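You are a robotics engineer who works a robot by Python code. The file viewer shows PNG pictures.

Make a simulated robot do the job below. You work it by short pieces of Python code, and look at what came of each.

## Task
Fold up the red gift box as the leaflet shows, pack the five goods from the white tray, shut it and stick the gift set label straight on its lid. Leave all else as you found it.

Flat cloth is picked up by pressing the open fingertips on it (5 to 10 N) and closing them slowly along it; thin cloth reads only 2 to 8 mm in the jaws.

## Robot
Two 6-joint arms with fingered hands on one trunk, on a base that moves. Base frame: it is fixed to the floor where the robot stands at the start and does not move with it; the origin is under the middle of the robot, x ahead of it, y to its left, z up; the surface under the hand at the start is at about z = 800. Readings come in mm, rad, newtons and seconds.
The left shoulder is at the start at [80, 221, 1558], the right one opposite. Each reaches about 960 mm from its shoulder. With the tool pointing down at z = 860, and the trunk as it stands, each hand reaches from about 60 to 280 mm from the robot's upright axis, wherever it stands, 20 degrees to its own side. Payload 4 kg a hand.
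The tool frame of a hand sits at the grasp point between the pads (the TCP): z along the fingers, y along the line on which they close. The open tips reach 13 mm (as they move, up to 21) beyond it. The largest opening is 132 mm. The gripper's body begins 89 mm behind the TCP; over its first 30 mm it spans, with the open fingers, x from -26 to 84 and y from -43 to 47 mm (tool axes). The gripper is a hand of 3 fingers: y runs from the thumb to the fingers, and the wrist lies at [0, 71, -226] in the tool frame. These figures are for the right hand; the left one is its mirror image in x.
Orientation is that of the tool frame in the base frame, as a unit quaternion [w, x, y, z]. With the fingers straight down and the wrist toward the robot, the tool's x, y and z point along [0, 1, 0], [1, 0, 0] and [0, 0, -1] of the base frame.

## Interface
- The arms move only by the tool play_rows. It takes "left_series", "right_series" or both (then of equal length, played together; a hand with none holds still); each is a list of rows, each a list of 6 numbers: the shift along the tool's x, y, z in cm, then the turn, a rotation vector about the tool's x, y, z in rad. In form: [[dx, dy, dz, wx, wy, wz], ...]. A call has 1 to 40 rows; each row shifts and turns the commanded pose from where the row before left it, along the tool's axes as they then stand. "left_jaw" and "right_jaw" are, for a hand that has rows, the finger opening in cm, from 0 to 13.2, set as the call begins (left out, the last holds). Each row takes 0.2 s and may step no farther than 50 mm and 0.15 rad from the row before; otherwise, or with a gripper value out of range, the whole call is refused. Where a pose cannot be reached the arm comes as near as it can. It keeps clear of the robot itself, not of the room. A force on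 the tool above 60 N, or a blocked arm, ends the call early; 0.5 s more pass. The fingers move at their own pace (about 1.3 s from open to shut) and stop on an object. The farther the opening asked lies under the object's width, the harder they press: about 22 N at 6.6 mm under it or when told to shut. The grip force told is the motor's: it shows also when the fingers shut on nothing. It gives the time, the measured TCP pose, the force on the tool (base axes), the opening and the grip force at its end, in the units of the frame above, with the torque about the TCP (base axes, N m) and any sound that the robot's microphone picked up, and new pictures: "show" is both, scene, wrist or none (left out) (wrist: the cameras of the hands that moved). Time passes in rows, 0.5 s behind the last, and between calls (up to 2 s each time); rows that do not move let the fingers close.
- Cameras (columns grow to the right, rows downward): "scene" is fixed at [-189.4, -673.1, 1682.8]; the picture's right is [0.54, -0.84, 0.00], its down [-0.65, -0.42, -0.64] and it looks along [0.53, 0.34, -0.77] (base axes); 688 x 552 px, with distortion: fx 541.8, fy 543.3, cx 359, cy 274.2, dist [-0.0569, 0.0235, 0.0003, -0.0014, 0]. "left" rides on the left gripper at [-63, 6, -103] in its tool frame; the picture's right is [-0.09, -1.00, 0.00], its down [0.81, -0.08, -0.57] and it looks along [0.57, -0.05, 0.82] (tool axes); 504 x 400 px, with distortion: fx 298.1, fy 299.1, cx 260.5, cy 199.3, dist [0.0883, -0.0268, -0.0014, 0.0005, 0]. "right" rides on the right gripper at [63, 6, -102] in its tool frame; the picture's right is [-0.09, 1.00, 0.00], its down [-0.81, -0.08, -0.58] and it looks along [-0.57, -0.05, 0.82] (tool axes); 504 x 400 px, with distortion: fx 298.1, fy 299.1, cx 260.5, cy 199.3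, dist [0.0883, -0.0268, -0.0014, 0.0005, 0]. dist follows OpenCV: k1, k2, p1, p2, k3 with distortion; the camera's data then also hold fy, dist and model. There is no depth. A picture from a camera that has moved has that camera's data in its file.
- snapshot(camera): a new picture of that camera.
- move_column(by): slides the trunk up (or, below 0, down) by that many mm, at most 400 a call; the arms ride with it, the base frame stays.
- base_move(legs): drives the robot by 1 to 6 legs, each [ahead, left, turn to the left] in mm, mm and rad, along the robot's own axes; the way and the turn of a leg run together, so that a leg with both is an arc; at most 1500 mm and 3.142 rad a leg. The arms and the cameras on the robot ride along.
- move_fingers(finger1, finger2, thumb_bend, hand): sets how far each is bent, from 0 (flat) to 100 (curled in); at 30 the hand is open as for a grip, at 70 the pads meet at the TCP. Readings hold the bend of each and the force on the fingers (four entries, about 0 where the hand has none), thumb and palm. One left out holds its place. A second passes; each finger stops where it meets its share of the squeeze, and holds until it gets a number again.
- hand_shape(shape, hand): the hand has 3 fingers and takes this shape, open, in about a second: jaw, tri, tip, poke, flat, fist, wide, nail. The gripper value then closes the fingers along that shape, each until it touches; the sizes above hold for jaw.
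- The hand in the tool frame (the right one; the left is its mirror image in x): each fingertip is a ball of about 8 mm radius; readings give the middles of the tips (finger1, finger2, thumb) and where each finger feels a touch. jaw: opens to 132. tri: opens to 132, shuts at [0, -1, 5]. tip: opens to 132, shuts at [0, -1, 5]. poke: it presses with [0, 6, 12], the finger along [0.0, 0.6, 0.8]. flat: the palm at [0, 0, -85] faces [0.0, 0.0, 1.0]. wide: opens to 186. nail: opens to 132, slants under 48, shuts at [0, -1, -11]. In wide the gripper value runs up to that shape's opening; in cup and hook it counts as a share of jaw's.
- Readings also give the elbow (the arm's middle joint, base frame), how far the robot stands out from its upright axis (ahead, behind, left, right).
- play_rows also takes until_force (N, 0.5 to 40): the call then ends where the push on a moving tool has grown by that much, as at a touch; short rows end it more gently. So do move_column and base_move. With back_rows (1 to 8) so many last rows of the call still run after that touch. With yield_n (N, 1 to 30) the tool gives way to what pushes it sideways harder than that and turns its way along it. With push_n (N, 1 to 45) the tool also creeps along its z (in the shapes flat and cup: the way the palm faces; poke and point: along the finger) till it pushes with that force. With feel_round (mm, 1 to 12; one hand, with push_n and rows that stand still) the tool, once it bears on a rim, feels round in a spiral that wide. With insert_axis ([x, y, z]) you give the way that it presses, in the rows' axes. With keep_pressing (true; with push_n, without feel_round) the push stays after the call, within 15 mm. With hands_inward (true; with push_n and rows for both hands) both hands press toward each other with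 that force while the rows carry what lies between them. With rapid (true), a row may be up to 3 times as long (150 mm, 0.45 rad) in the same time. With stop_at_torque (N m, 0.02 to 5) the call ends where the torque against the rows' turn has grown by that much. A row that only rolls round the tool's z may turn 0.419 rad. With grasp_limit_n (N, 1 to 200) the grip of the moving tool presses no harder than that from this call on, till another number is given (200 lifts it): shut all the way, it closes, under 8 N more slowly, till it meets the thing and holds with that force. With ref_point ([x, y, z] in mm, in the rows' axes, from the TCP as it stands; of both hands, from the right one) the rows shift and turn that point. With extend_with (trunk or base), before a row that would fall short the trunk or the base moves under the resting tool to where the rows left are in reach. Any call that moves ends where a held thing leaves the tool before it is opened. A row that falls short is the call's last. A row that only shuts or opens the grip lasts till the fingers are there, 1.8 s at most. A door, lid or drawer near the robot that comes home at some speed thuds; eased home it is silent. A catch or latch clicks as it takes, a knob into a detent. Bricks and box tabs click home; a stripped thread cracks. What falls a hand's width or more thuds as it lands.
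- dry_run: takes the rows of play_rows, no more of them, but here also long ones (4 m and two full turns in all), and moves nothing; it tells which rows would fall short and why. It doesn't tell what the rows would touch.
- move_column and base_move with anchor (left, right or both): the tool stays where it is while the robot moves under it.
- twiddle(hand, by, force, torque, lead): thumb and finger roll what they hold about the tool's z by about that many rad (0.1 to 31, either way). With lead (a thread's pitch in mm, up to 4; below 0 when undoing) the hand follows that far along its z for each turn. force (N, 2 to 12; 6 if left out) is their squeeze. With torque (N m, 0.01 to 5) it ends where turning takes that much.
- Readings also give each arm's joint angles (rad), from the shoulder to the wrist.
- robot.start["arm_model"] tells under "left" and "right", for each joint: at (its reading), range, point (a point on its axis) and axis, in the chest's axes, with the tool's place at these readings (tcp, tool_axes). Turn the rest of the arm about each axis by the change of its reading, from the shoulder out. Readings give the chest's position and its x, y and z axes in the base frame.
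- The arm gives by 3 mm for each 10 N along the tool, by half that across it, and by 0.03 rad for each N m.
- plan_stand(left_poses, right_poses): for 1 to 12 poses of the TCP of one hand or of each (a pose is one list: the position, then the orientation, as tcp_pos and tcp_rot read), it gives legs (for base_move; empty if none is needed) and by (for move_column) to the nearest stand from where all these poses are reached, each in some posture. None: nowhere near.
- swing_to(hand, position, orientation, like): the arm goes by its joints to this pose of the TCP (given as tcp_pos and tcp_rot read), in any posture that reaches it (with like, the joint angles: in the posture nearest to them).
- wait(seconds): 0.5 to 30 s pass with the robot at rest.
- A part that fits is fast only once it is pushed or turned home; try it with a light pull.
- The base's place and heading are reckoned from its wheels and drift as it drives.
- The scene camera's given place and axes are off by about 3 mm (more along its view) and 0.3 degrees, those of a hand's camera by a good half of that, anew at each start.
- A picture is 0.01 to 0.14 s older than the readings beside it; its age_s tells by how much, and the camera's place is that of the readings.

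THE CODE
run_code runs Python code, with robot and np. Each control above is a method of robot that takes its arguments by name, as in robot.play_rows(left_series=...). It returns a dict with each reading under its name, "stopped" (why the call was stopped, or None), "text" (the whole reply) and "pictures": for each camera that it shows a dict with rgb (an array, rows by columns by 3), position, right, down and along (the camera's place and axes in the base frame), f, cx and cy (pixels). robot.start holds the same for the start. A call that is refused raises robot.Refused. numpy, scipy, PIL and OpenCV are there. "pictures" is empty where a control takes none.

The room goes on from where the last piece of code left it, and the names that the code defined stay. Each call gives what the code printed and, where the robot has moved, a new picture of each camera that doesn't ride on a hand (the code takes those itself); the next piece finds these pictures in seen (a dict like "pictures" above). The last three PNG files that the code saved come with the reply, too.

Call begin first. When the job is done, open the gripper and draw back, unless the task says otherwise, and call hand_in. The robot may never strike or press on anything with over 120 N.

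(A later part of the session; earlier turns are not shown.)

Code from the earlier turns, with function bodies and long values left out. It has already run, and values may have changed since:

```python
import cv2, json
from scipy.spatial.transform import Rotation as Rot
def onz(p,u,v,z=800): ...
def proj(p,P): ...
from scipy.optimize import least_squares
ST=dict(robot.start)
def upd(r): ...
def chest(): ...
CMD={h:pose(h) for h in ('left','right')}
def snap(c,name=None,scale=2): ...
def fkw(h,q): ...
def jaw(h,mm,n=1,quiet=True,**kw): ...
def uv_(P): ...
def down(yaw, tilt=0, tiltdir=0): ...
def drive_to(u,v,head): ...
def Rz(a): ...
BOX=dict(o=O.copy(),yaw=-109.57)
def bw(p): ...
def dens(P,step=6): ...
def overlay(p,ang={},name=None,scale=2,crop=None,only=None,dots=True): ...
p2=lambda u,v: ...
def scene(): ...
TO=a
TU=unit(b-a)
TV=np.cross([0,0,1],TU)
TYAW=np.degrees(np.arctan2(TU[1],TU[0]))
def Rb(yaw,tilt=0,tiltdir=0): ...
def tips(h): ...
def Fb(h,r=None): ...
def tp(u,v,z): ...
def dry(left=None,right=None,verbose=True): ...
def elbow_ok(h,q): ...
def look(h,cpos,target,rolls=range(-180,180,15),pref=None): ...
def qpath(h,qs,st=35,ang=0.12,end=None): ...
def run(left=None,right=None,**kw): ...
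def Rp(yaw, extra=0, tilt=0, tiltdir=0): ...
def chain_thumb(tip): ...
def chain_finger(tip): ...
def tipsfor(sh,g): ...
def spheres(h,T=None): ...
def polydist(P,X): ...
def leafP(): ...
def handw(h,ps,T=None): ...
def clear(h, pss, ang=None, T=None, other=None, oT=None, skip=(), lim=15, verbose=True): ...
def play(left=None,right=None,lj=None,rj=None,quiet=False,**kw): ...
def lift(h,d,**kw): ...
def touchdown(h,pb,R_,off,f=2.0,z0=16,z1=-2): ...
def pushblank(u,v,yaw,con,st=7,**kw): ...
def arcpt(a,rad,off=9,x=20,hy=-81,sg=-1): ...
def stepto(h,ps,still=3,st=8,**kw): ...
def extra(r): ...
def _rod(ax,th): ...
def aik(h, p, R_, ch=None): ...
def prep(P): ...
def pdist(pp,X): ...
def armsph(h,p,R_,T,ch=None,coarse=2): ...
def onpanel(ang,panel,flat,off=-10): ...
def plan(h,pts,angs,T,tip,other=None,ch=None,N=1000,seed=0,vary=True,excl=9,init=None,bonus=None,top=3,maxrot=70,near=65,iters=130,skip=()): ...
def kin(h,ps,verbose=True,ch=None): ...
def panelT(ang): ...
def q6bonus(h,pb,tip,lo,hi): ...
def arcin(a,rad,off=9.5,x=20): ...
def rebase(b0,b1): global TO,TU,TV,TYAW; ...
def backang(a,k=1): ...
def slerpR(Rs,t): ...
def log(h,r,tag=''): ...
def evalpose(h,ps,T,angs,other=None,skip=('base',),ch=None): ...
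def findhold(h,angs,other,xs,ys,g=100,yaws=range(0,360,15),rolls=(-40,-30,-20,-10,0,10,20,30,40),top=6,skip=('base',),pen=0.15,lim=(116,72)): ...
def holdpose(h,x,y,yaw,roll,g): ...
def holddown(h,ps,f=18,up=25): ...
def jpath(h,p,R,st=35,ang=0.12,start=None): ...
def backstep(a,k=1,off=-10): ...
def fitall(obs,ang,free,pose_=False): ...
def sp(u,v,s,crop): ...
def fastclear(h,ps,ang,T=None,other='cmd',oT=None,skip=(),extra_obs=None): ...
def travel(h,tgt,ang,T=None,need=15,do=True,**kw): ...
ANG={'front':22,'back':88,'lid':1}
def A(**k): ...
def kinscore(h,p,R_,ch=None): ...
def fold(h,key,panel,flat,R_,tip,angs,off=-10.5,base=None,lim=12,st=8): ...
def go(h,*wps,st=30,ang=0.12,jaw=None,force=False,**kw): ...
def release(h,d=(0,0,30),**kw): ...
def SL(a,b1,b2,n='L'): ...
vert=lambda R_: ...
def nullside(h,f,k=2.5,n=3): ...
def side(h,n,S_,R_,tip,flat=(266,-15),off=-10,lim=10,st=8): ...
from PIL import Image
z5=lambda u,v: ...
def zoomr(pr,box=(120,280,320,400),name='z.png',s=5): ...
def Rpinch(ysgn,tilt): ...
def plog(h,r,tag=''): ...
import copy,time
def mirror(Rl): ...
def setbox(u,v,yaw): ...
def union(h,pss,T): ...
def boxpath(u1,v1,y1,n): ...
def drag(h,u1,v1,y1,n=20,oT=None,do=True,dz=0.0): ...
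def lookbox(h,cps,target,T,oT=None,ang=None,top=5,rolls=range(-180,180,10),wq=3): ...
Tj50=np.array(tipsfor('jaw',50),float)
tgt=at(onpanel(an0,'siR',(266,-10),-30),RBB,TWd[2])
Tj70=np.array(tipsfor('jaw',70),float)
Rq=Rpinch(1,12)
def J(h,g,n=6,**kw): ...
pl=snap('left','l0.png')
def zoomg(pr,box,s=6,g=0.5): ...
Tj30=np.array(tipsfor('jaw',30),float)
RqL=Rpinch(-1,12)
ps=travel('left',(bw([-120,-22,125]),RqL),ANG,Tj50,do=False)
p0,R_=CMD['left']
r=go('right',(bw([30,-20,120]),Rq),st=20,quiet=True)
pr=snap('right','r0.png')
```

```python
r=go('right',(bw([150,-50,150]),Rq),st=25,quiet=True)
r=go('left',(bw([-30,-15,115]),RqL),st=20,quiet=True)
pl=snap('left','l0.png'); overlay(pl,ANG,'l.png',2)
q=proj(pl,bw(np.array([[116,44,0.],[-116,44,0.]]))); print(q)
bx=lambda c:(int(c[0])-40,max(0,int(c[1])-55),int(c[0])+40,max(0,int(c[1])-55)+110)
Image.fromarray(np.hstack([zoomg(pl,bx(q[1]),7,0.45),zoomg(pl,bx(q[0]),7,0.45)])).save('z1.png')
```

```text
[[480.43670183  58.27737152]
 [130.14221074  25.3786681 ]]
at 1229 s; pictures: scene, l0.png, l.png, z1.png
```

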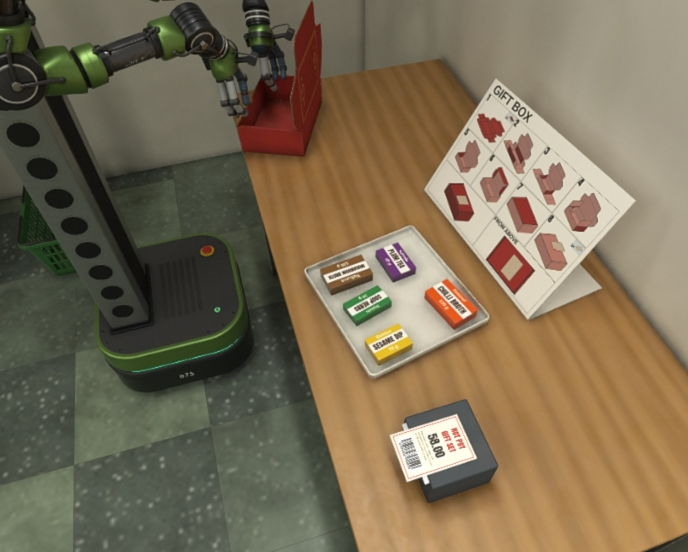

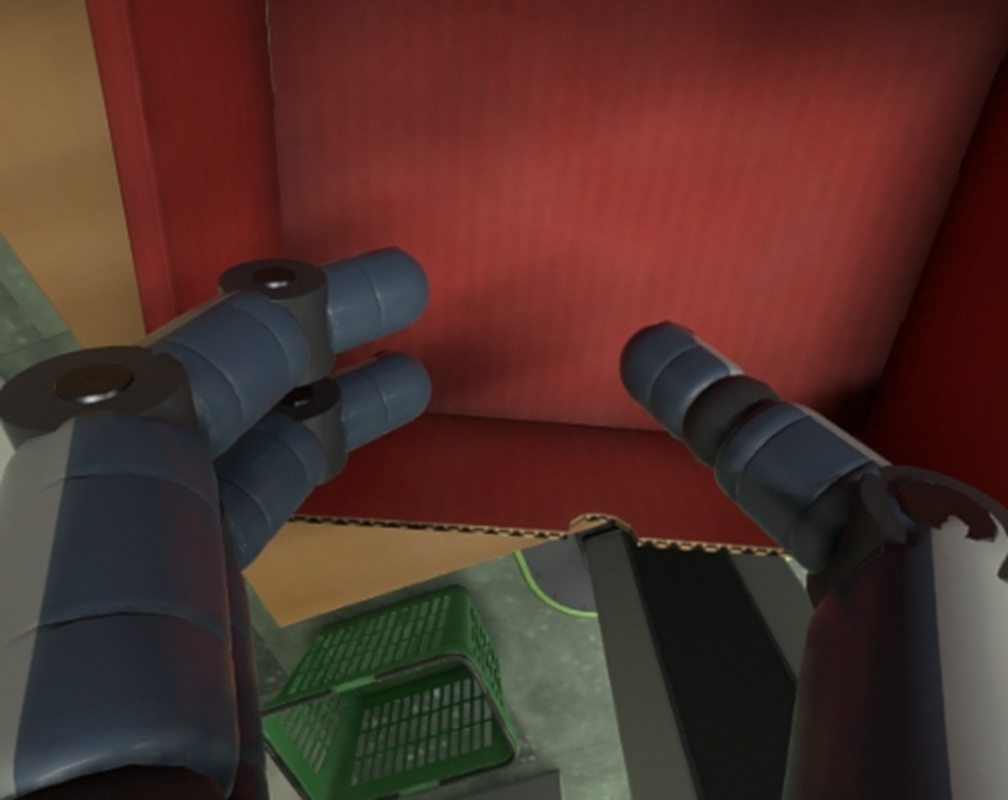

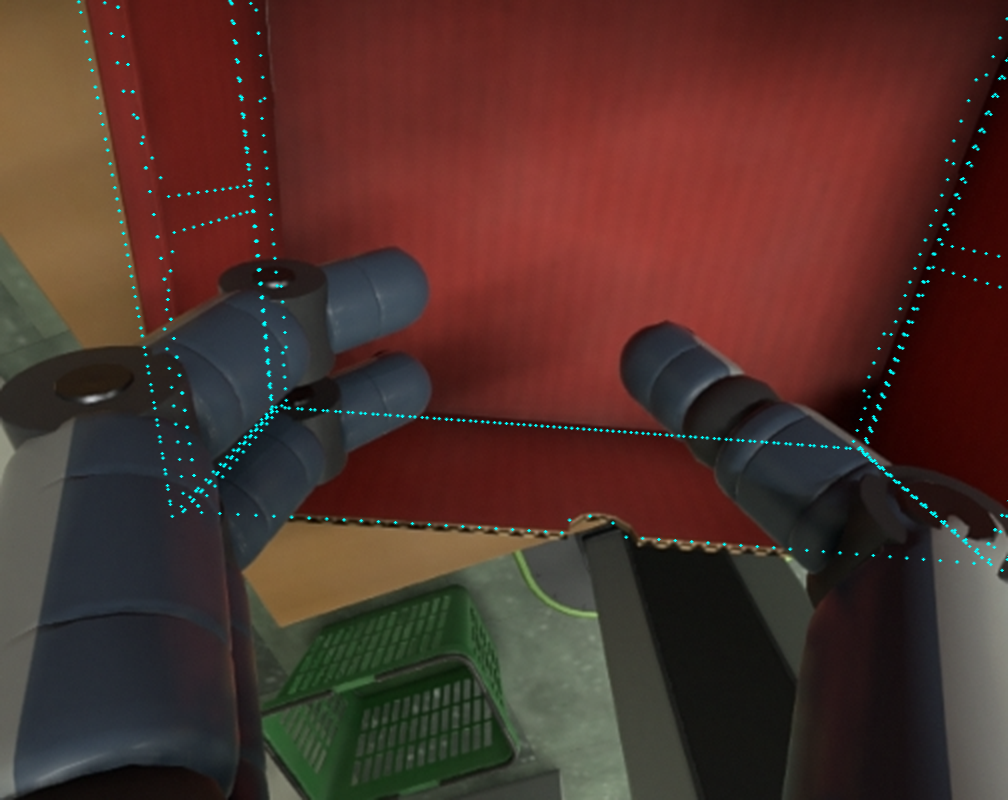

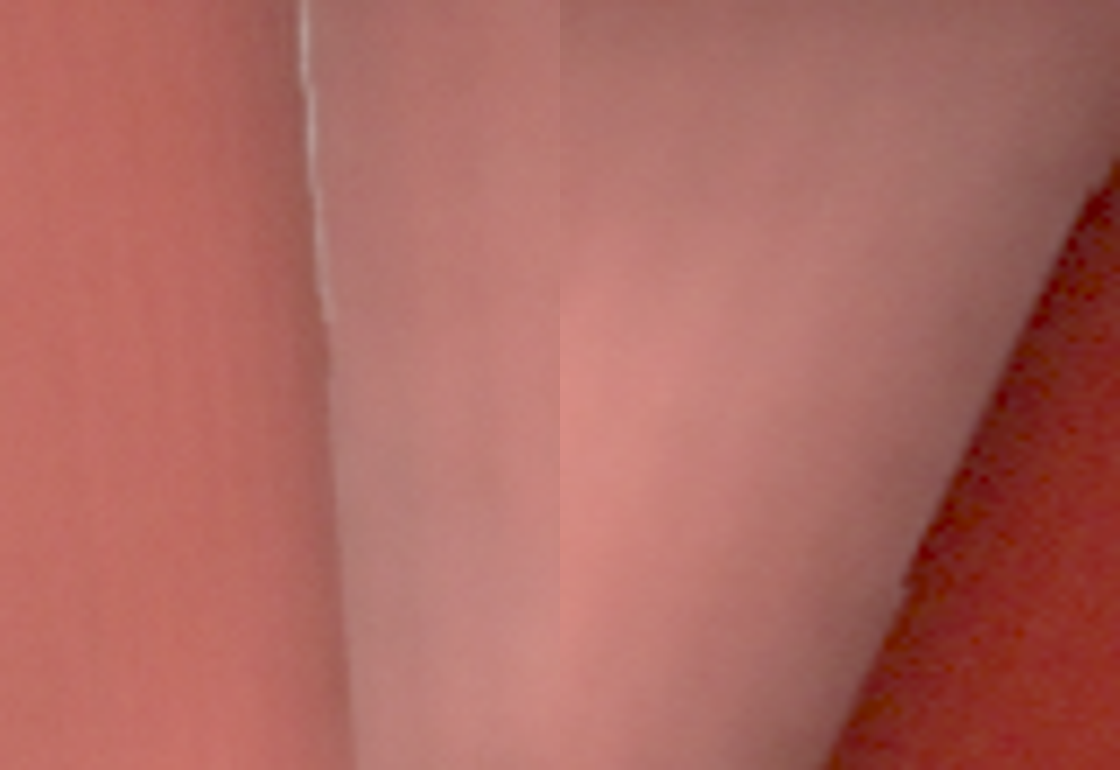

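```python
BOX['o']=bw([2.0,0,0]); Rq=Rpinch(1,12)
r=go('left',(bw([-170,-60,160]),RqL),st=25,quiet=True)
r=go('right',(bw([120.5,-22,125]),Rq),st=25,quiet=True); jaw('right',40)
r=go('right',(bw([120.5,0,24]),Rq),st=10,until_force=4,quiet=True); plog('right',r)
for g in (20,4): J('right',g)
Tj40=np.array(tipsfor('jaw',40),float)
r=drag('right',440,150,0,n=30,oT=Tj40,do=False)
```

```text
F [-0.9  0.2  0.6] ff [0.0, 0.0, 0.0] gap 41.7 touch [None, None, [0.0, -4.8, 3.0]] tcp [118.6  -1.1  25.3] oF [0.4 0.7 0.7] [] 
g 20 gap 20.3 tipdist 36.9 ff [0.0, 0.1, 0.1] F [ 0.1  0.  -0.1]   
g 4 gap 9.2 tipdist 21.7 ff [6.6, 7.8, 14.2] F [ 0.2 -0.1 -0.1]   
other hand clear [150. 567.  74. 185. 999.]
right kin min 53.3 at 29/30 q [ 0.49  0.19  1.03  0.7  -1.47  0.83] slack 60 maxjump 0.05 end [ 0.49  0.19  1.03  0.7  -1.47  0.83]
not moved
at 1242 s; pictures: scene
```

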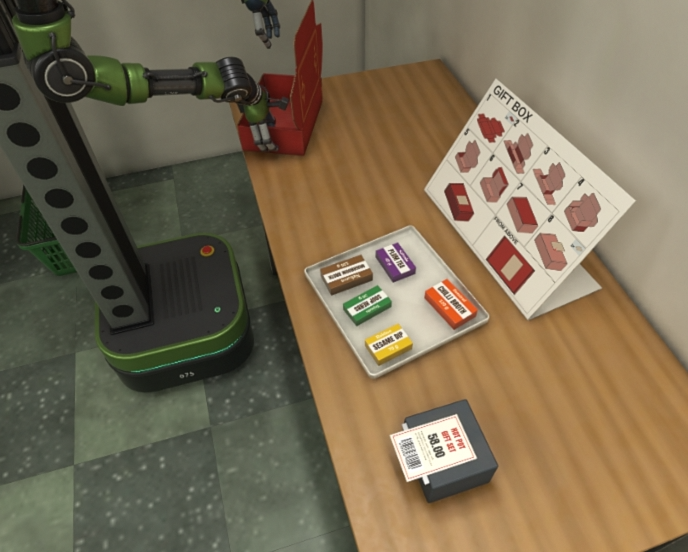

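```python
r=drag('right',440,150,0,n=30,oT=Tj40)
p=scene(); overlay(p,ANG,'s.png',4,(200,40,440,280))
```

```text
other hand clear [150. 567.  74. 185. 999.]
right kin min 53.3 at 29/30 q [ 0.49  0.19  1.03  0.7  -1.47  0.83] slack 60 maxjump 0.05 end [ 0.49  0.19  1.03  0.7  -1.47  0.83]
 F [0.5 0.3 0.8] ff [6.5, 7.3, 13.5] gap 9.0 touch [[12.6, 4.9, 3.9], [-11.0, 4.9, 3.8], [0.4, -5.3, 3.0]] tcp [119.4  -1.   25.5] oF [-1.   0.4  0.6] []
at 1249 s; pictures: scene, s.png
```

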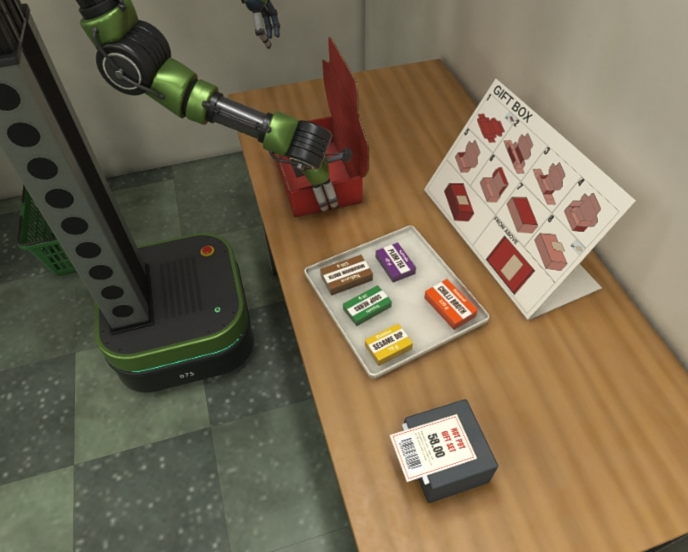

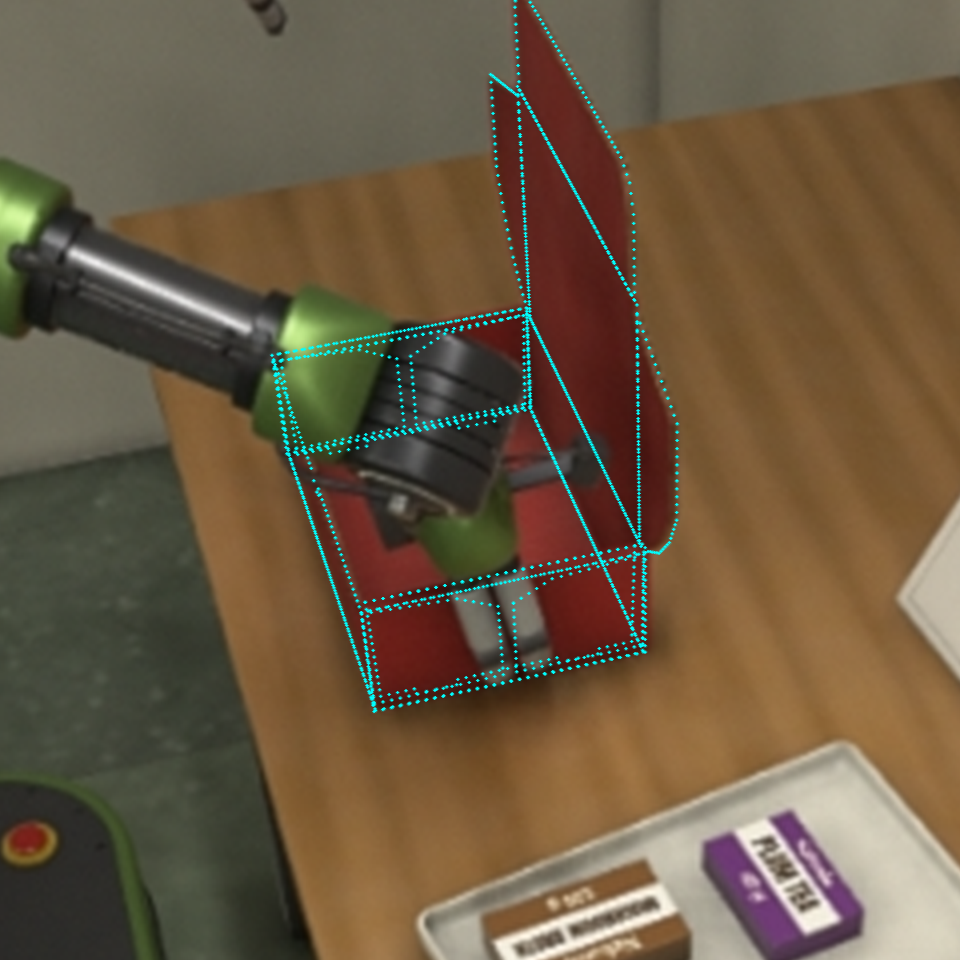

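```python
for g in (12,40): J('right',g)
Rq=Rpinch(1,12)
r=go('right',(bw([120.5,-22,125]),Rq),st=15,quiet=True)
r=go('right',(bw([10,-20,135]),Rq),st=20,quiet=True)
pr=snap('right','r0.png'); overlay(pr,ANG,'r.png',2)
p=scene(); Image.fromarray(p['rgb'][215:385,295:505]).resize((1050,850),Image.BICUBIC).save('s0.png')
```

```text
g 12 gap 13.0 tipdist 25.4 ff [0.4, 0.5, 0.9] F [ 0.1  0.2 -0.5]   
g 40 gap 41.0 tipdist 56.4 ff [0.0, 0.0, 0.1] F [-0.1 -0.1 -0. ]
at 1256 s; pictures: scene, r0.png, r.png, s0.png
```

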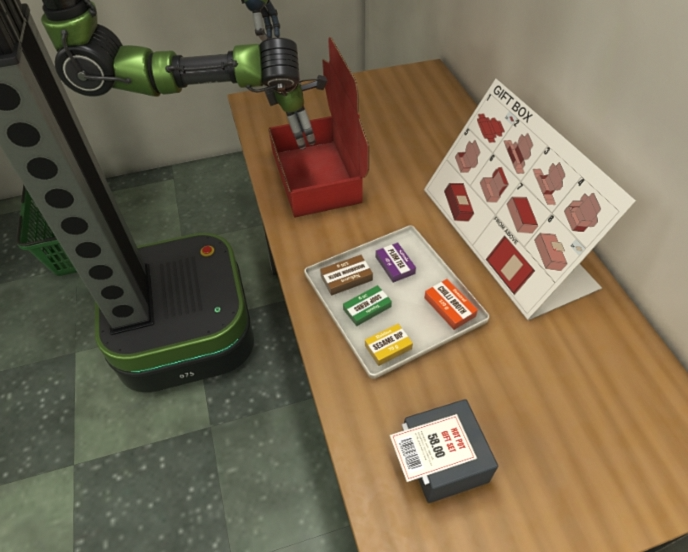

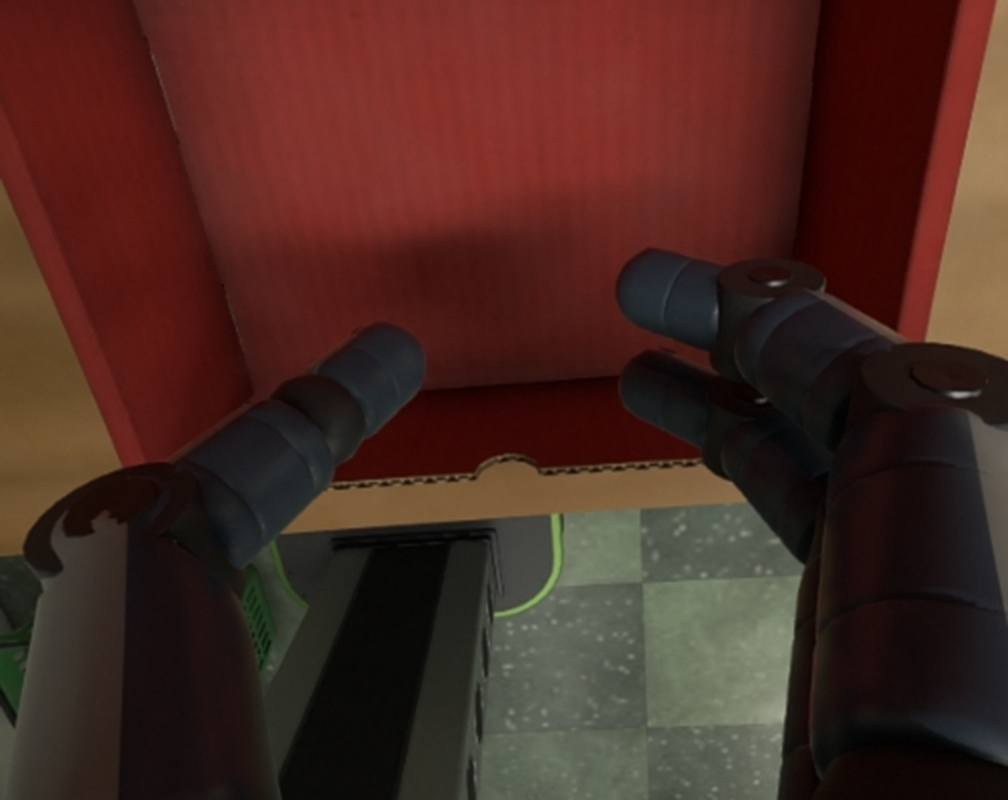

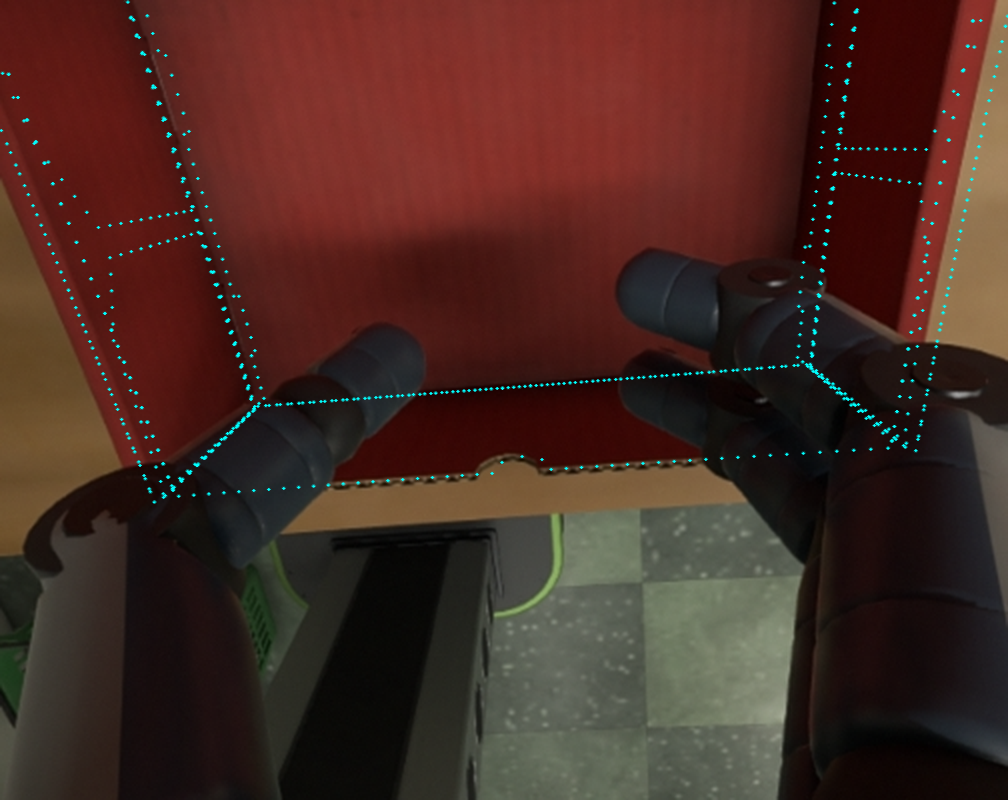

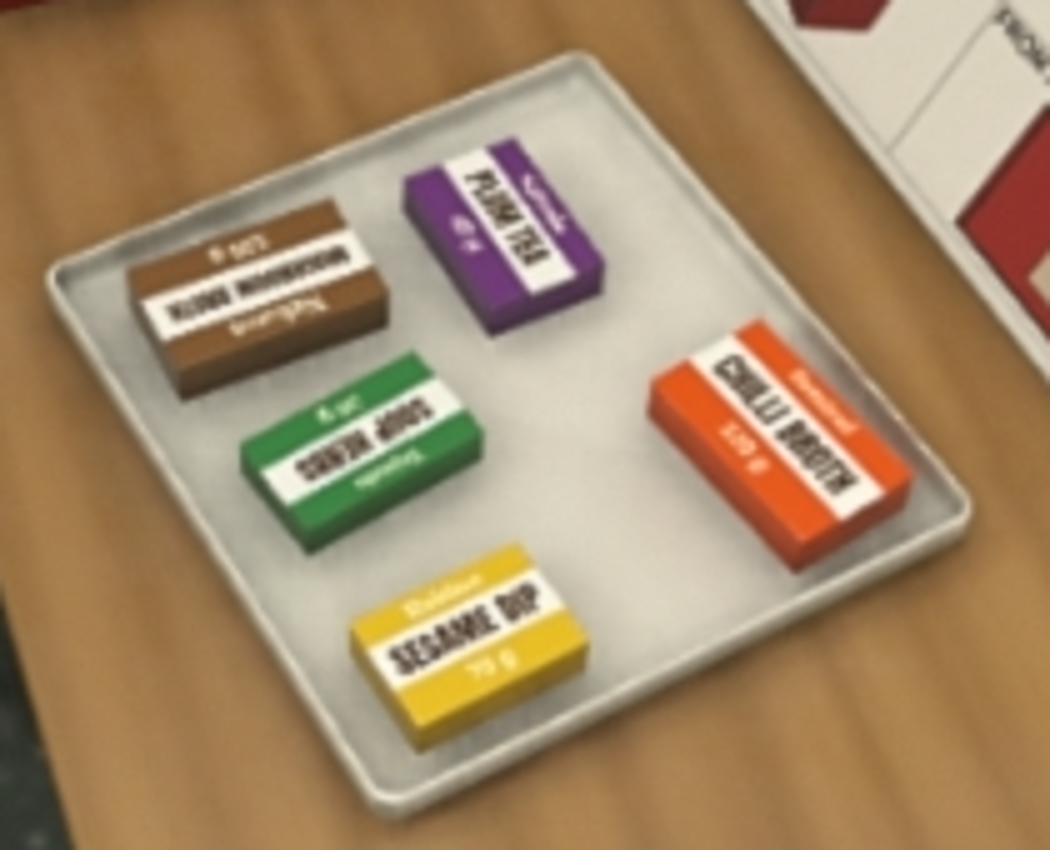

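```python
BOX['o']=bw([-2.0,0,0])
ps_=p
c5=lambda u,v:np.array([295+(u+0.5)/5-0.5,215+(v+0.5)/5-0.5])
OB={'brown':([(127,267),(332,197),(388,293),(180,370)],{3:(183,399),2:(388,322)}),
'purple':([(404,177),(513,137),(603,262),(492,308)],{3:(493,336),2:(601,291)}),
'green':([(240,443),(413,351),(483,428),(307,532)],{3:(310,554),2:(482,452)}),
'yellow':([(348,622),(517,542),(589,638),(419,724)],{3:(421,751),2:(586,665)}),
'orange':([(651,377),(760,317),(912,478),(800,545)],{3:(797,572),2:(906,505)})}
SG=np.array([[-1,-1],[-1,1],[1,1],[1,-1]])/2
def gcorn(g,top=True):
    u,v,yaw,a,b,h=g[:6]; c,s=np.cos(np.radians(yaw)),np.sin(np.radians(yaw)); z0=g[6] if len(g)>6 else 0.5
    return np.array([tp(u+c*x*a-s*y*b,v+s*x*a+c*y*b,z0+(h if top else 0)) for x,y in SG])
GD={}
for k,(t,b) in OB.items():
    c0=np.mean([onz(ps_,*c5(*q),828) for q in t],0)
    def f(x):
        T_=proj(ps_,gcorn(x)); B_=proj(ps_,gcorn(x,False))
        return np.r_[np.concatenate([T_[i]-c5(*q) for i,q in enumerate(t)]),np.concatenate([B_[i]-c5(*q) for i,q in b.items()])]
    s=least_squares(f,[(c0-TO)@TU,(c0-TO)@TV,0,70,70,25]); GD[k]=s.x; print(k,s.x.round(1),abs(s.fun).max().round(2))
TR=[uv_(onz(ps_,*c5(*q),815)) for q in [(45,270),(580,50),(975,505),(385,808)]]; print(TR)
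```

```text
brown [769.9 134.1   7.1  58.   93.4  19.5] 0.32
purple [768.6 242.6   8.8  79.4  52.8  18.7] 0.38
green [856.8 151.1  17.   48.7  84.6  16. ] 0.51
yellow [956.1 161.   12.3  50.8  74.   18.8] 0.48
orange [904.2 310.4  15.2  96.2  56.6  18.4] 0.38
[array([732.,  53.]), array([679., 312.]), array([959., 371.]), array([1014.,  108.])]
at 1256 s; pictures: none, as the robot has not moved
```

```python
def gpose(g,z=12,flip=0):
    u,v,yaw,a,b,h=g[:6]; yy=yaw+180 if a<b else yaw+90
    R_=Rz(TYAW)@down(yy+flip,0,0); return (tp(u,v,z+4.5),R_)
PK={k:gpose(g) for k,g in GD.items()}
PLc={'brown':(-42,12,0),'orange':(42,12,0),'purple':(-42,12,19.5),'yellow':(42,12,18.5),'green':(0,12,38.5)}
PLp={k:(bw([x,y,z+16.5]),Rb(180)) for k,(x,y,z) in PLc.items()}
allp=[]
for d in (PK,PLp):
    for k,(p_,R_) in d.items(): allp+=[(p_,R_),(np.r_[p_[:2],802+135],R_)]
c0,C0=chest(); rob=np.array(ST['robot x, y, heading'][:2])
res=[]
for ur in range(420,760,40):
    for vr in (-340,-300,-270):
        for dz in (0,-60,-120,-180):
            c=tp(ur,vr,0); c[2]=1559+dz
            s=kinscore('right',np.array([x[0] for x in allp]),np.array([x[1] for x in allp]),(c,C0))[0]
            res.append((s.min(),ur,vr,dz,s.argmin()))
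res.sort(reverse=True); print([(round(a[0]),)+a[1:] for a in res[:14]])
for k in PK: print(k,fastclear('right',[PK[k]],ANG,Tj70,oT=Tj40).round())
for k in PLp: print(k,clear('right',PLp[k],ANG,Tj70,oT=Tj40,verbose=False,skip=('base',))[:4])
```

```text
[(-135, 500, -270, -60, np.int64(3)), (-137, 540, -270, -60, np.int64(3)), (-137, 580, -270, -60, np.int64(3)), (-142, 460, -270, -60, np.int64(8)), (-142, 580, -340, -120, np.int64(8)), (-144, 420, -300, -120, np.int64(8)), (-145, 460, -300, -120, np.int64(3)), (-145, 420, -270, -120, np.int64(3)), (-146, 580, -300, -60, np.int64(10)), (-147, 500, -300, -120, np.int64(3)), (-148, 540, -340, -120, np.int64(8)), (-148, 540, -300, -60, np.int64(8)), (-149, 540, -300, -120, np.int64(3)), (-149, 620, -300, -120, np.int64(3))]
brown [[  5. 238.  80. 406. -40.]]
purple [[  5.  92.  67. 492. -40.]]
green [[  5. 239. 143. 503. -40.]]
yellow [[  5. 241. 226. 536. -40.]]
orange [[  5.  46. 181. 530. -32.]]
brown [(5.3, 'table', 'f3', 0), (6.2, 'table', 'th2', 0), (9.2, 'siL', 'f1', 0), (10.3, 'tuck', 'wrist', 0)]
orange [(4.4, 'siR', 'thk', 0), (4.9, 'siR', 'th1', 0), (5.3, 'table', 'f3', 0), (6.2, 'table', 'th2', 0)]
purple [(10.1, 'tuck', 'wrist', 0), (11.0, 'siL', 'f2', 0), (11.0, 'spL', 'f2', 0), (11.7, 'siL', 'f1', 0)]
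yellow [(5.8, 'siR', 'thk', 0), (5.8, 'spR', 'thk', 0), (6.3, 'siR', 'th1', 0), (6.3, 'spR', 'th1', 0)]
green [(9.9, 'tuck', 'wrist', 0)]
at 1256 s; pictures: none, as the robot has not moved
```

```python
names=[(d,k,l) for d in ('pick','place') for k in (PK if d=='pick' else PLp) for l in ('lo','hi')]
c=tp(520,-300,0); c[2]=1559-80
s,q,el=kinscore('right',np.array([x[0] for x in allp]),np.array([x[1] for x in allp]),(c,C0))
for n_,a,b in zip(names,s,q): print(n_,round(a),b.round(2))
```

```text
('pick', 'brown', 'lo') -51 [-0.12 -0.06  1.57 -0.7  -1.52 -1.53]
('pick', 'brown', 'hi') -78 [-0.12 -0.06  1.92 -0.72 -1.78 -1.76]
('pick', 'purple', 'lo') -98 [ 0.02  0.52  0.77 -0.13 -1.98 -0.19]
('pick', 'purple', 'hi') -137 [ 0.02  0.44  1.25 -0.17 -2.38 -0.27]
('pick', 'green', 'lo') -24 [ 0.13 -0.05  1.56 -0.67 -1.25 -1.87]
('pick', 'green', 'hi') -52 [ 0.13 -0.05  1.9  -0.63 -1.53 -2.08]
('pick', 'yellow', 'lo') -14 [ 0.36  0.06  1.43 -0.63 -1.14 -1.99]
('pick', 'yellow', 'hi') -42 [ 0.37  0.06  1.78 -0.57 -1.43 -2.19]
('pick', 'orange', 'lo') -140 [ 0.23  0.86  0.21 -0.32 -1.7  -0.44]
('pick', 'orange', 'hi') -107 [ 0.23  0.76  0.72 -0.36 -2.08 -0.58]
('place', 'brown', 'lo') -98 [-0.82  0.71  0.43 -0.46 -1.68 -0.67]
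('place', 'brown', 'hi') -111 [-0.82  0.54  1.1  -0.54 -2.12 -0.92]
('place', 'orange', 'lo') -82 [-0.71  0.41  0.96 -0.53 -1.83 -0.88]
('place', 'orange', 'hi') -114 [-0.71  0.36  1.38 -0.62 -2.14 -1.1 ]
('place', 'purple', 'lo') -86 [-0.82  0.64  0.63 -0.47 -1.8  -0.73]
('place', 'purple', 'hi') -111 [-0.82  0.54  1.1  -0.54 -2.12 -0.92]
('place', 'yellow', 'lo') -88 [-0.71  0.39  1.04 -0.54 -1.88 -0.91]
('place', 'yellow', 'hi') -114 [-0.71  0.36  1.38 -0.62 -2.14 -1.1 ]
('place', 'green', 'lo') -92 [-0.77  0.47  0.97 -0.52 -1.92 -0.87]
('place', 'green', 'hi') -113 [-0.77  0.44  1.25 -0.59 -2.14 -1.01]
at 1256 s; pictures: none, as the robot has not moved
```

```python
def ks1(h,pss,ch=None): return np.array([kinscore(h,x[0][None],x[1][None],ch)[0][0] for x in pss])
allp=[];names=[]
for k,(p_,R_) in PK.items(): allp+=[(p_,R_),(p_+[0,0,40],R_)]; names+=['pk'+k,'pkh'+k]
for k,(p_,R_) in PLp.items(): allp+=[(p_,R_),(np.r_[p_[:2],802+105],R_)]; names+=['pl'+k,'plh'+k]
res=[]
for ur in range(380,760,40):
    for vr in (-340,-300,-270,-240,-200):
        for dz in (25,0,-30,-60):
            c=tp(ur,vr,0); c[2]=1559+dz
            s=ks1('right',allp,(c,C0)); res.append((s.min(),ur,vr,dz,names[s.argmin()],np.sort(s)[1:4].round()))
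res.sort(key=lambda a:-a[0])
for a in res[:12]: print(round(a[0]),a[1:])
```

```text
-11 (460, -200, -30, 'pkorange', array([-9., -9., -8.]))
-11 (500, -200, -30, 'pkhpurple', array([-9., -8., -8.]))
-12 (540, -200, -30, 'pkhpurple', array([-9., -9., -8.]))
-15 (540, -200, 0, 'plbrown', array([-13.,  -2.,  -2.]))
-15 (420, -200, -60, 'plhbrown', array([-15., -14., -13.]))
-16 (500, -240, -60, 'pkhpurple', array([-11., -10., -10.]))
-17 (540, -240, -60, 'pkhpurple', array([-11., -11., -10.]))
-18 (460, -200, -60, 'pkhpurple', array([-16., -16., -15.]))
-18 (580, -240, -60, 'pkhpurple', array([-17., -10., -10.]))
-18 (380, -200, -60, 'pkorange', array([-13., -13., -10.]))
-20 (580, -200, -30, 'plbrown', array([-13.,  -8.,  -8.]))
-20 (460, -240, -60, 'pkorange', array([-14., -11., -11.]))
at 1256 s; pictures: none, as the robot has not moved
```

```python
TL=10
def Rg(yaw_tab,tilt=TL):   # y_tool at yaw (table frame), leaning away from the camera side
    z=np.array([0,np.sin(np.radians(tilt)),-np.cos(np.radians(tilt))]); y=np.array([1,0,0.])
    return Rz(TYAW+yaw_tab)@np.c_[np.cross(y,z),y,z]
def gpose(g,z=12):
    u,v,yaw,a,b,h=g[:6]; R_=Rg(yaw if a<b else yaw-90)
    return (tp(u,v,z)-R_@[0,0,4.5],R_)
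PK={k:gpose(g) for k,g in GD.items()}
PLc={'brown':(-42,8,0),'orange':(42,8,0),'purple':(-42,8,19.5),'yellow':(42,8,18.5),'green':(0,8,38.5)}
def ppose(x,y,z,zg=12):
    R_=Rg(BOX['yaw']-TYAW); return (bw([x,y,z+zg])-R_@[0,0,4.5],R_)
PLp={k:ppose(*c) for k,c in PLc.items()}
for k in PLp: print(k,clear('right',PLp[k],ANG,Tj70,oT=Tj40,verbose=False,skip=('base',))[:6])
allp=[];names=[]
for k,(p_,R_) in PK.items(): allp+=[(p_,R_),(p_+[0,0,60],R_)]; names+=['pk'+k,'pkh'+k]
for k,(p_,R_) in PLp.items(): allp+=[(p_,R_),(np.r_[p_[:2],802+115],R_)]; names+=['pl'+k,'plh'+k]
res=[]
for ur in range(380,760,40):
    for vr in (-370,-340,-300,-270):
        for dz in (25,0,-30,-60):
            c=tp(ur,vr,0); c[2]=1559+dz
            s=ks1('right',allp,(c,C0)); res.append((s.min(),ur,vr,dz,names[s.argmin()],np.sort(s)[1:4].round()))
res.sort(key=lambda a:-a[0])
for a in res[:12]: print(round(a[0]),a[1:])
```

```text
brown [(3.2, 'table', 'f3', 0), (4.4, 'siL', 'thk', 0), (4.9, 'siL', 'th1', 0), (6.2, 'table', 'th2', 0), (6.6, 'siL', 'th2', 0), (7.7, 'lid', 'cam', 0)]
orange [(3.2, 'table', 'f3', 0), (6.2, 'table', 'th2', 0), (7.7, 'lid', 'cam', 0), (9.2, 'siR', 'f1', 0), (10.5, 'siR', 'f2', 0), (10.9, 'spR', 'f1', 0)]
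purple [(5.9, 'siL', 'thk', 0), (5.9, 'spL', 'thk', 0), (6.4, 'siL', 'th1', 0), (6.4, 'spL', 'th1', 0), (7.5, 'lid', 'cam', 0), (8.1, 'siL', 'th2', 0)]
yellow [(7.5, 'lid', 'cam', 0), (10.2, 'siR', 'f1', 0), (10.2, 'spR', 'f1', 0), (10.8, 'siR', 'f2', 0), (10.8, 'spR', 'f2', 0), (12.3, 'siR', 'f3', 0)]
green [(7.3, 'lid', 'cam', 0)]
13 (500, -270, 0, 'pkhpurple', array([13., 13., 14.]))
11 (660, -270, -60, 'pkhpurple', array([12., 20., 22.]))
9 (500, -300, -30, 'pkhgreen', array([ 9., 12., 12.]))
9 (460, -270, 0, 'pkyellow', array([11., 14., 17.]))
9 (660, -300, -60, 'pkhpurple', array([11., 14., 17.]))
9 (500, -270, 25, 'pkorange', array([ 9., 13., 13.]))
8 (500, -300, 0, 'pkorange', array([12., 12., 13.]))
7 (500, -340, -60, 'pkhgreen', array([ 8., 12., 12.]))
6 (460, -300, -30, 'pkhgreen', array([10., 16., 20.]))
6 (620, -270, 0, 'plbrown', array([ 6., 17., 20.]))
5 (660, -270, -30, 'plbrown', array([15., 18., 19.]))
5 (500, -270, -30, 'pkhyellow', array([ 6., 13., 13.]))
at 1256 s; pictures: none, as the robot has not moved
```

```python
psr=travel('right',(tp(440,10,170),Rg(0,15)),ANG,Tj40,do=False); r=run(right=psr,quiet=True)
print(uv_(CMD['left'][0]))
RL0=Rz(TYAW)@np.c_[np.cross([-1,0,0.],[0,0.26,-0.966]),[-1,0,0.],[0,0.26,-0.966]]; RL0=Rot.from_matrix(RL0).as_matrix()
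psl=travel('left',(tp(-30,10,170),RL0),ANG,Tj40,do=False); r=run(left=psl,quiet=True)
b0=copy.deepcopy(BOX)
r=drive_to(500,-280,np.degrees(ST['robot x, y, heading'][2]))
p=scene(); overlay(p,ANG,'s.png',4,(200,40,440,280))
```

```text
right jpath n 5 q [ 0.24 -0.06  1.67  0.73 -1.6   1.27] -> [ 0.34 -0.41  2.07  0.74 -1.66  1.2 ] zmin 941
right travel bump [0, 0, 0] minclear 63 rows 5
[ 23. 140.]
left jpath n 6 q [ 0.14  0.03  1.65  0.72 -1.86  1.07] -> [ 0.41 -0.41  2.06  0.74 -1.7   1.15] zmin 958
left travel bump [0, 0, 0] minclear 151 rows 6
[[61.30116794843659, -289.41889842573903, 0]]
t=1261.9 stop=None
 l p=[668.3 187.  972.2] dcmd=[0. 0. 0.] dang=0.000 F=[-0.2, -0.2, 0.0] gap=40.4 ff=[0.1, 0.0, 0.0, 0.1, 0.0, 0.0]
 r p=[ 380.8 -179.1  974.5] dcmd=[0. 0. 0.] dang=0.000 F=[-0.7, 0.3, 0.5] gap=41.0 ff=[0.0, 0.0, 0.0, 0.1, 0.0, 0.0]
[240.8, 214.2, -0.663] [ 500. -284.]
at 1262 s; pictures: scene, s.png
```

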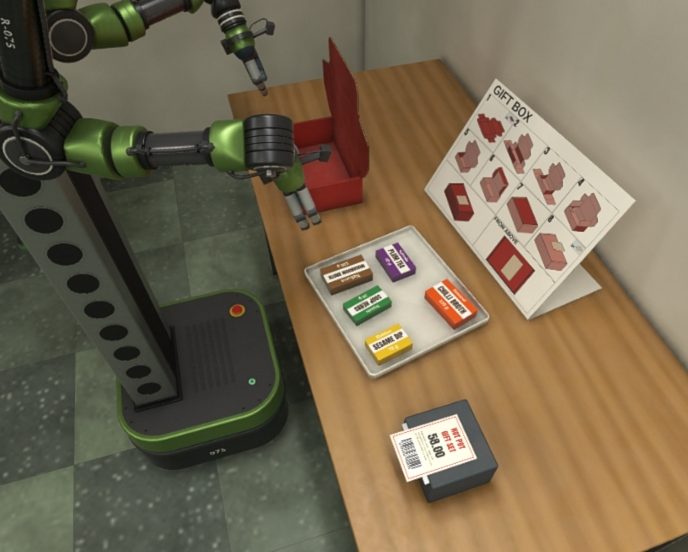

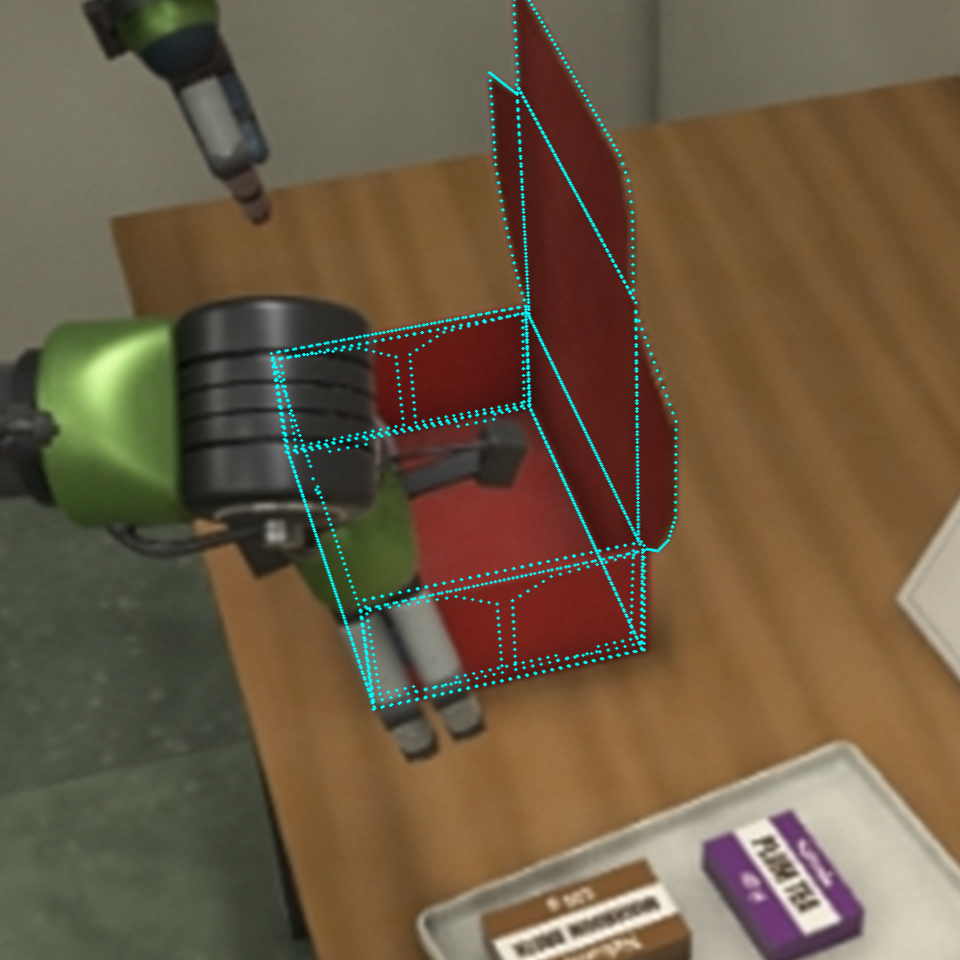

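```python
r=go('left',(tp(130,20,170),RL0),st=25,quiet=True)
Tj132=np.array(tipsfor('jaw',132),float)
jaw('right',132)
tgt=(bw([0,-10,150]),Rg(0,15)); print(ks1('right',[tgt]))
psr=travel('right',tgt,ANG,Tj132,do=False); r=run(right=psr,quiet=True)
pr=snap('right','r0.png'); overlay(pr,ANG,'r.png',2)
```

```text
Traceback (most recent call last):
  File "code174", line 2, in <module>
    r=go('left',(tp(130,20,170),RL0),st=25,quiet=True)
  File "code89", line 5, in go
    return run(**{h:ps,h[0]+'j':jaw},**kw)
  File "code40", line 16, in run
    if 'fall short' in r['text']: raise Exception(r['text'])
                                  ^^^^^^^^^^^^^^^^^^^^^^^^^^
Exception: left hand would fall short: row 6 (row 6: joint 5 at its end (1 is at the shoulder); short by 24.0 mm and 0.0 rad; no clear posture reaches the last pose from here; it does with the base -71.0 mm ahead and 71.0 to the left; it does with the tool turned by [0.262, 0.035, 0.052] rad about the base axes; with extend_with the robot looks for a place from which the rows are in reach)
left fingertips at the last pose, as now bent (base frame): [[735.0, 334.0, 969.0], [717.0, 348.0, 963.0], [691.0, 296.0, 967.0]]
at 1262 s; pictures: scene
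```

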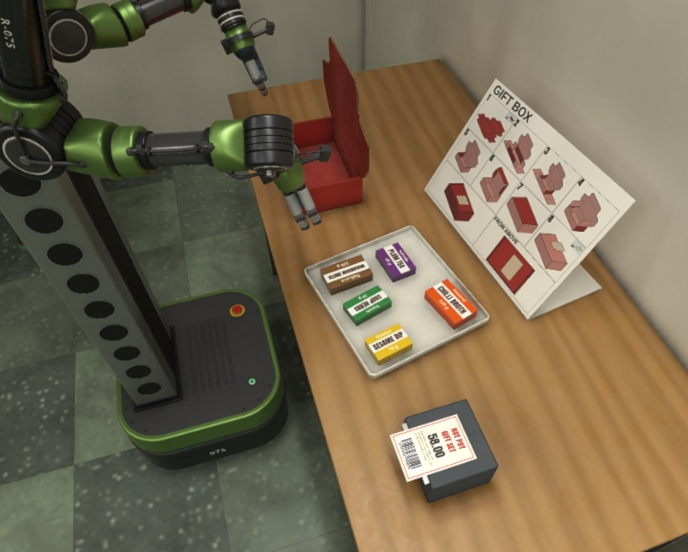

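```python
q=aik('left',*CMD['left'])[0][0].copy(); q[0]+=0.4; tl=fkw('left',q); print(uv_(tl[0]),tl[0][2])
r=run(left=jpath('left',*tl),quiet=True)
Tj132=np.array(tipsfor('jaw',132),float)
jaw('right',132)
tgt=(bw([0,-10,140]),Rg(0,18)); print(ks1('right',[tgt]))
psr=travel('right',tgt,ANG,Tj132,do=False); r=run(right=psr,quiet=True)
pr=snap('right','r0.png'); overlay(pr,ANG,'r.png',2)
```

```text
[154.  41.] 973.0831871955278
left jpath n 4 q [ 0.4  -0.4   2.05  0.74 -1.7   1.15] -> [ 0.8  -0.4   2.05  0.75 -1.7   1.15] zmin 973
[83.46226601]
right jpath n 16 q [ 0.33 -0.41  2.07  0.74 -1.67  1.21] -> [-0.65 -0.09  1.7   0.46 -0.98  1.97] zmin 942
right travel bump [0, 0, 0] minclear 41 rows 16
at 1269 s; pictures: scene, r0.png, r.png
```

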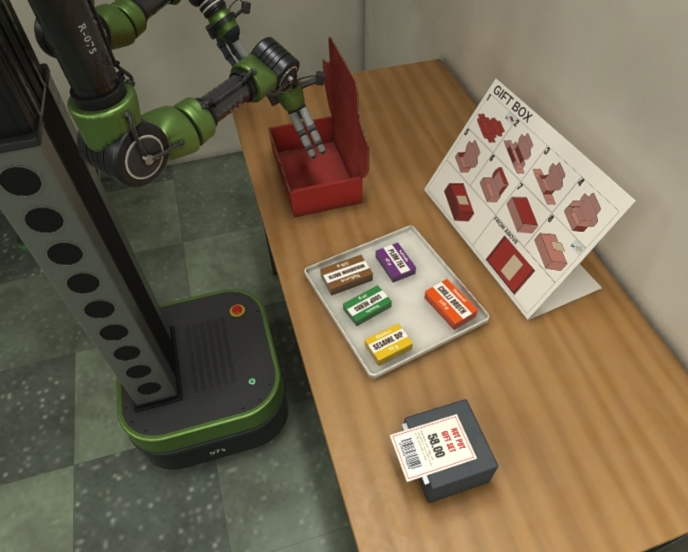

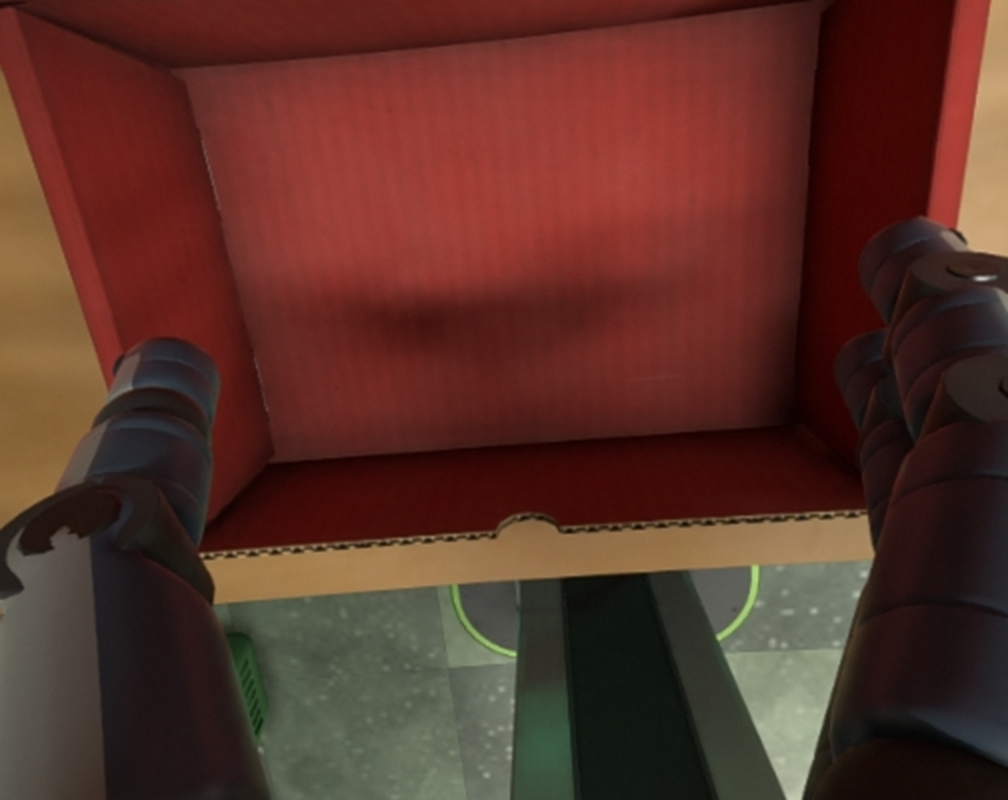

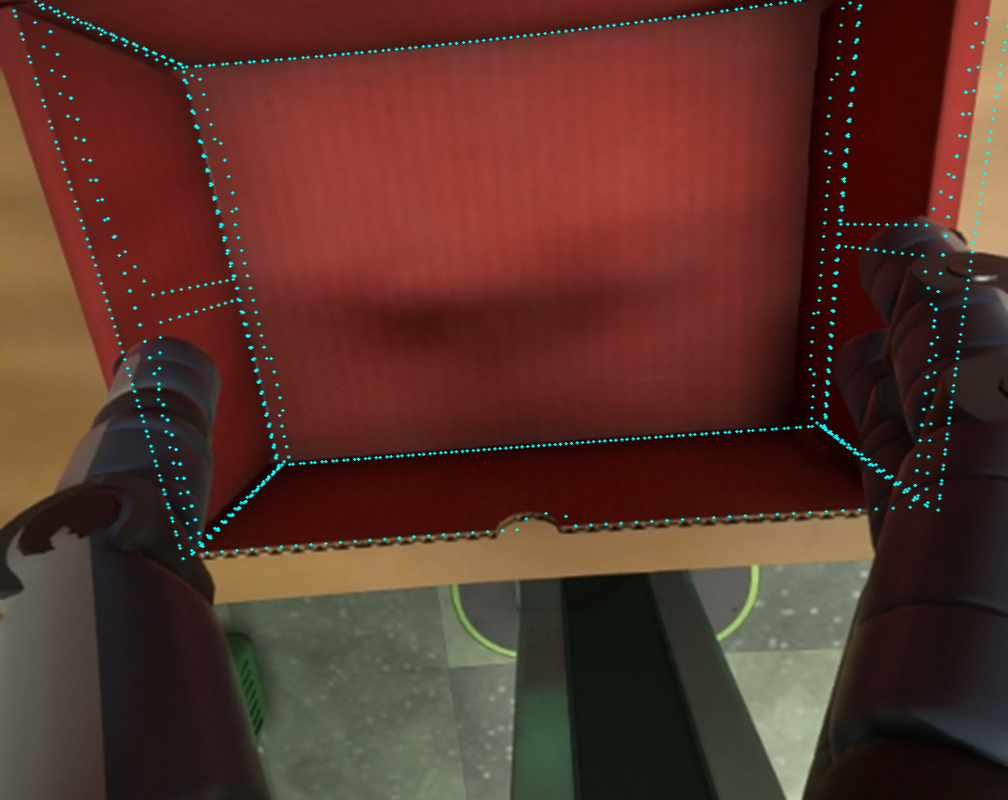

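```python
obs=[(pr,p2(273,463),'base',(-116,-80.5)),(pr,p2(795,424),'base',(116,-80.5)),(pr,p2(185,68),'base',(-116,80.5)),(pr,p2(822,0),'base',(116,80.5)),(pr,p2(498,536),'front',(-10.5,-155)),(pr,p2(562,531),'front',(10.5,-155))]
fitall(obs,ANG,[],True); b1=copy.deepcopy(BOX); rebase(b0,b1)
overlay(pr,ANG,'r.png',2)
tgt=(tp(850,170,150),Rg(10,25)); print(ks1('right',[tgt]))
psr=travel('right',tgt,ANG,Tj132,do=False); r=run(right=psr,quiet=True)
pr=snap('right','r0.png')
def govl(p,name,scale=2,keys=None):
    im=np.array(Image.fromarray(p['rgb']).resize((int(p['rgb'].shape[1]*scale),int(p['rgb'].shape[0]*scale)),Image.LANCZOS))
    for k,g in GD.items():
        if keys and k not in keys: continue
        uv=(proj(p,dens(gcorn(g),4))+0.5)*scale-0.5
        for u,v in uv:
            if -10<u<5000 and -10<v<5000: cv2.circle(im,(int(round(u*16)),int(round(v*16))),16,(0,255,255),-1,cv2.LINE_AA,4)
    Image.fromarray(im).save(name)
govl(pr,'r1.png')
```

```text
[432. 150.] -0.1
{'front': 89.5, 'back': 89.5, 'lid': 1, 'ebL': 90, 'efL': 90, 'ebR': 90, 'efR': 90, 'soL': 90, 'spL': 90, 'siL': 90, 'soR': 90, 'spR': 90, 'siR': 90} [ 4.3  0.1 -2.   1.4  1.4  0.2 -1.4  0.3 -0.1 -1.8 -1.4 -1.2]
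rebase [3.5 4.8 0. ] -0.09 robot [ 506. -284.]
[17.28811545]
right jpath n 20 q [-0.65 -0.09  1.7   0.46 -0.99  1.97] -> [ 0.62 -0.06  1.66  0.78 -1.83  0.74] zmin 935
right travel bump [0, 0, 0] minclear 31 rows 20
at 1274 s; pictures: scene, r.png, r0.png, r1.png
```

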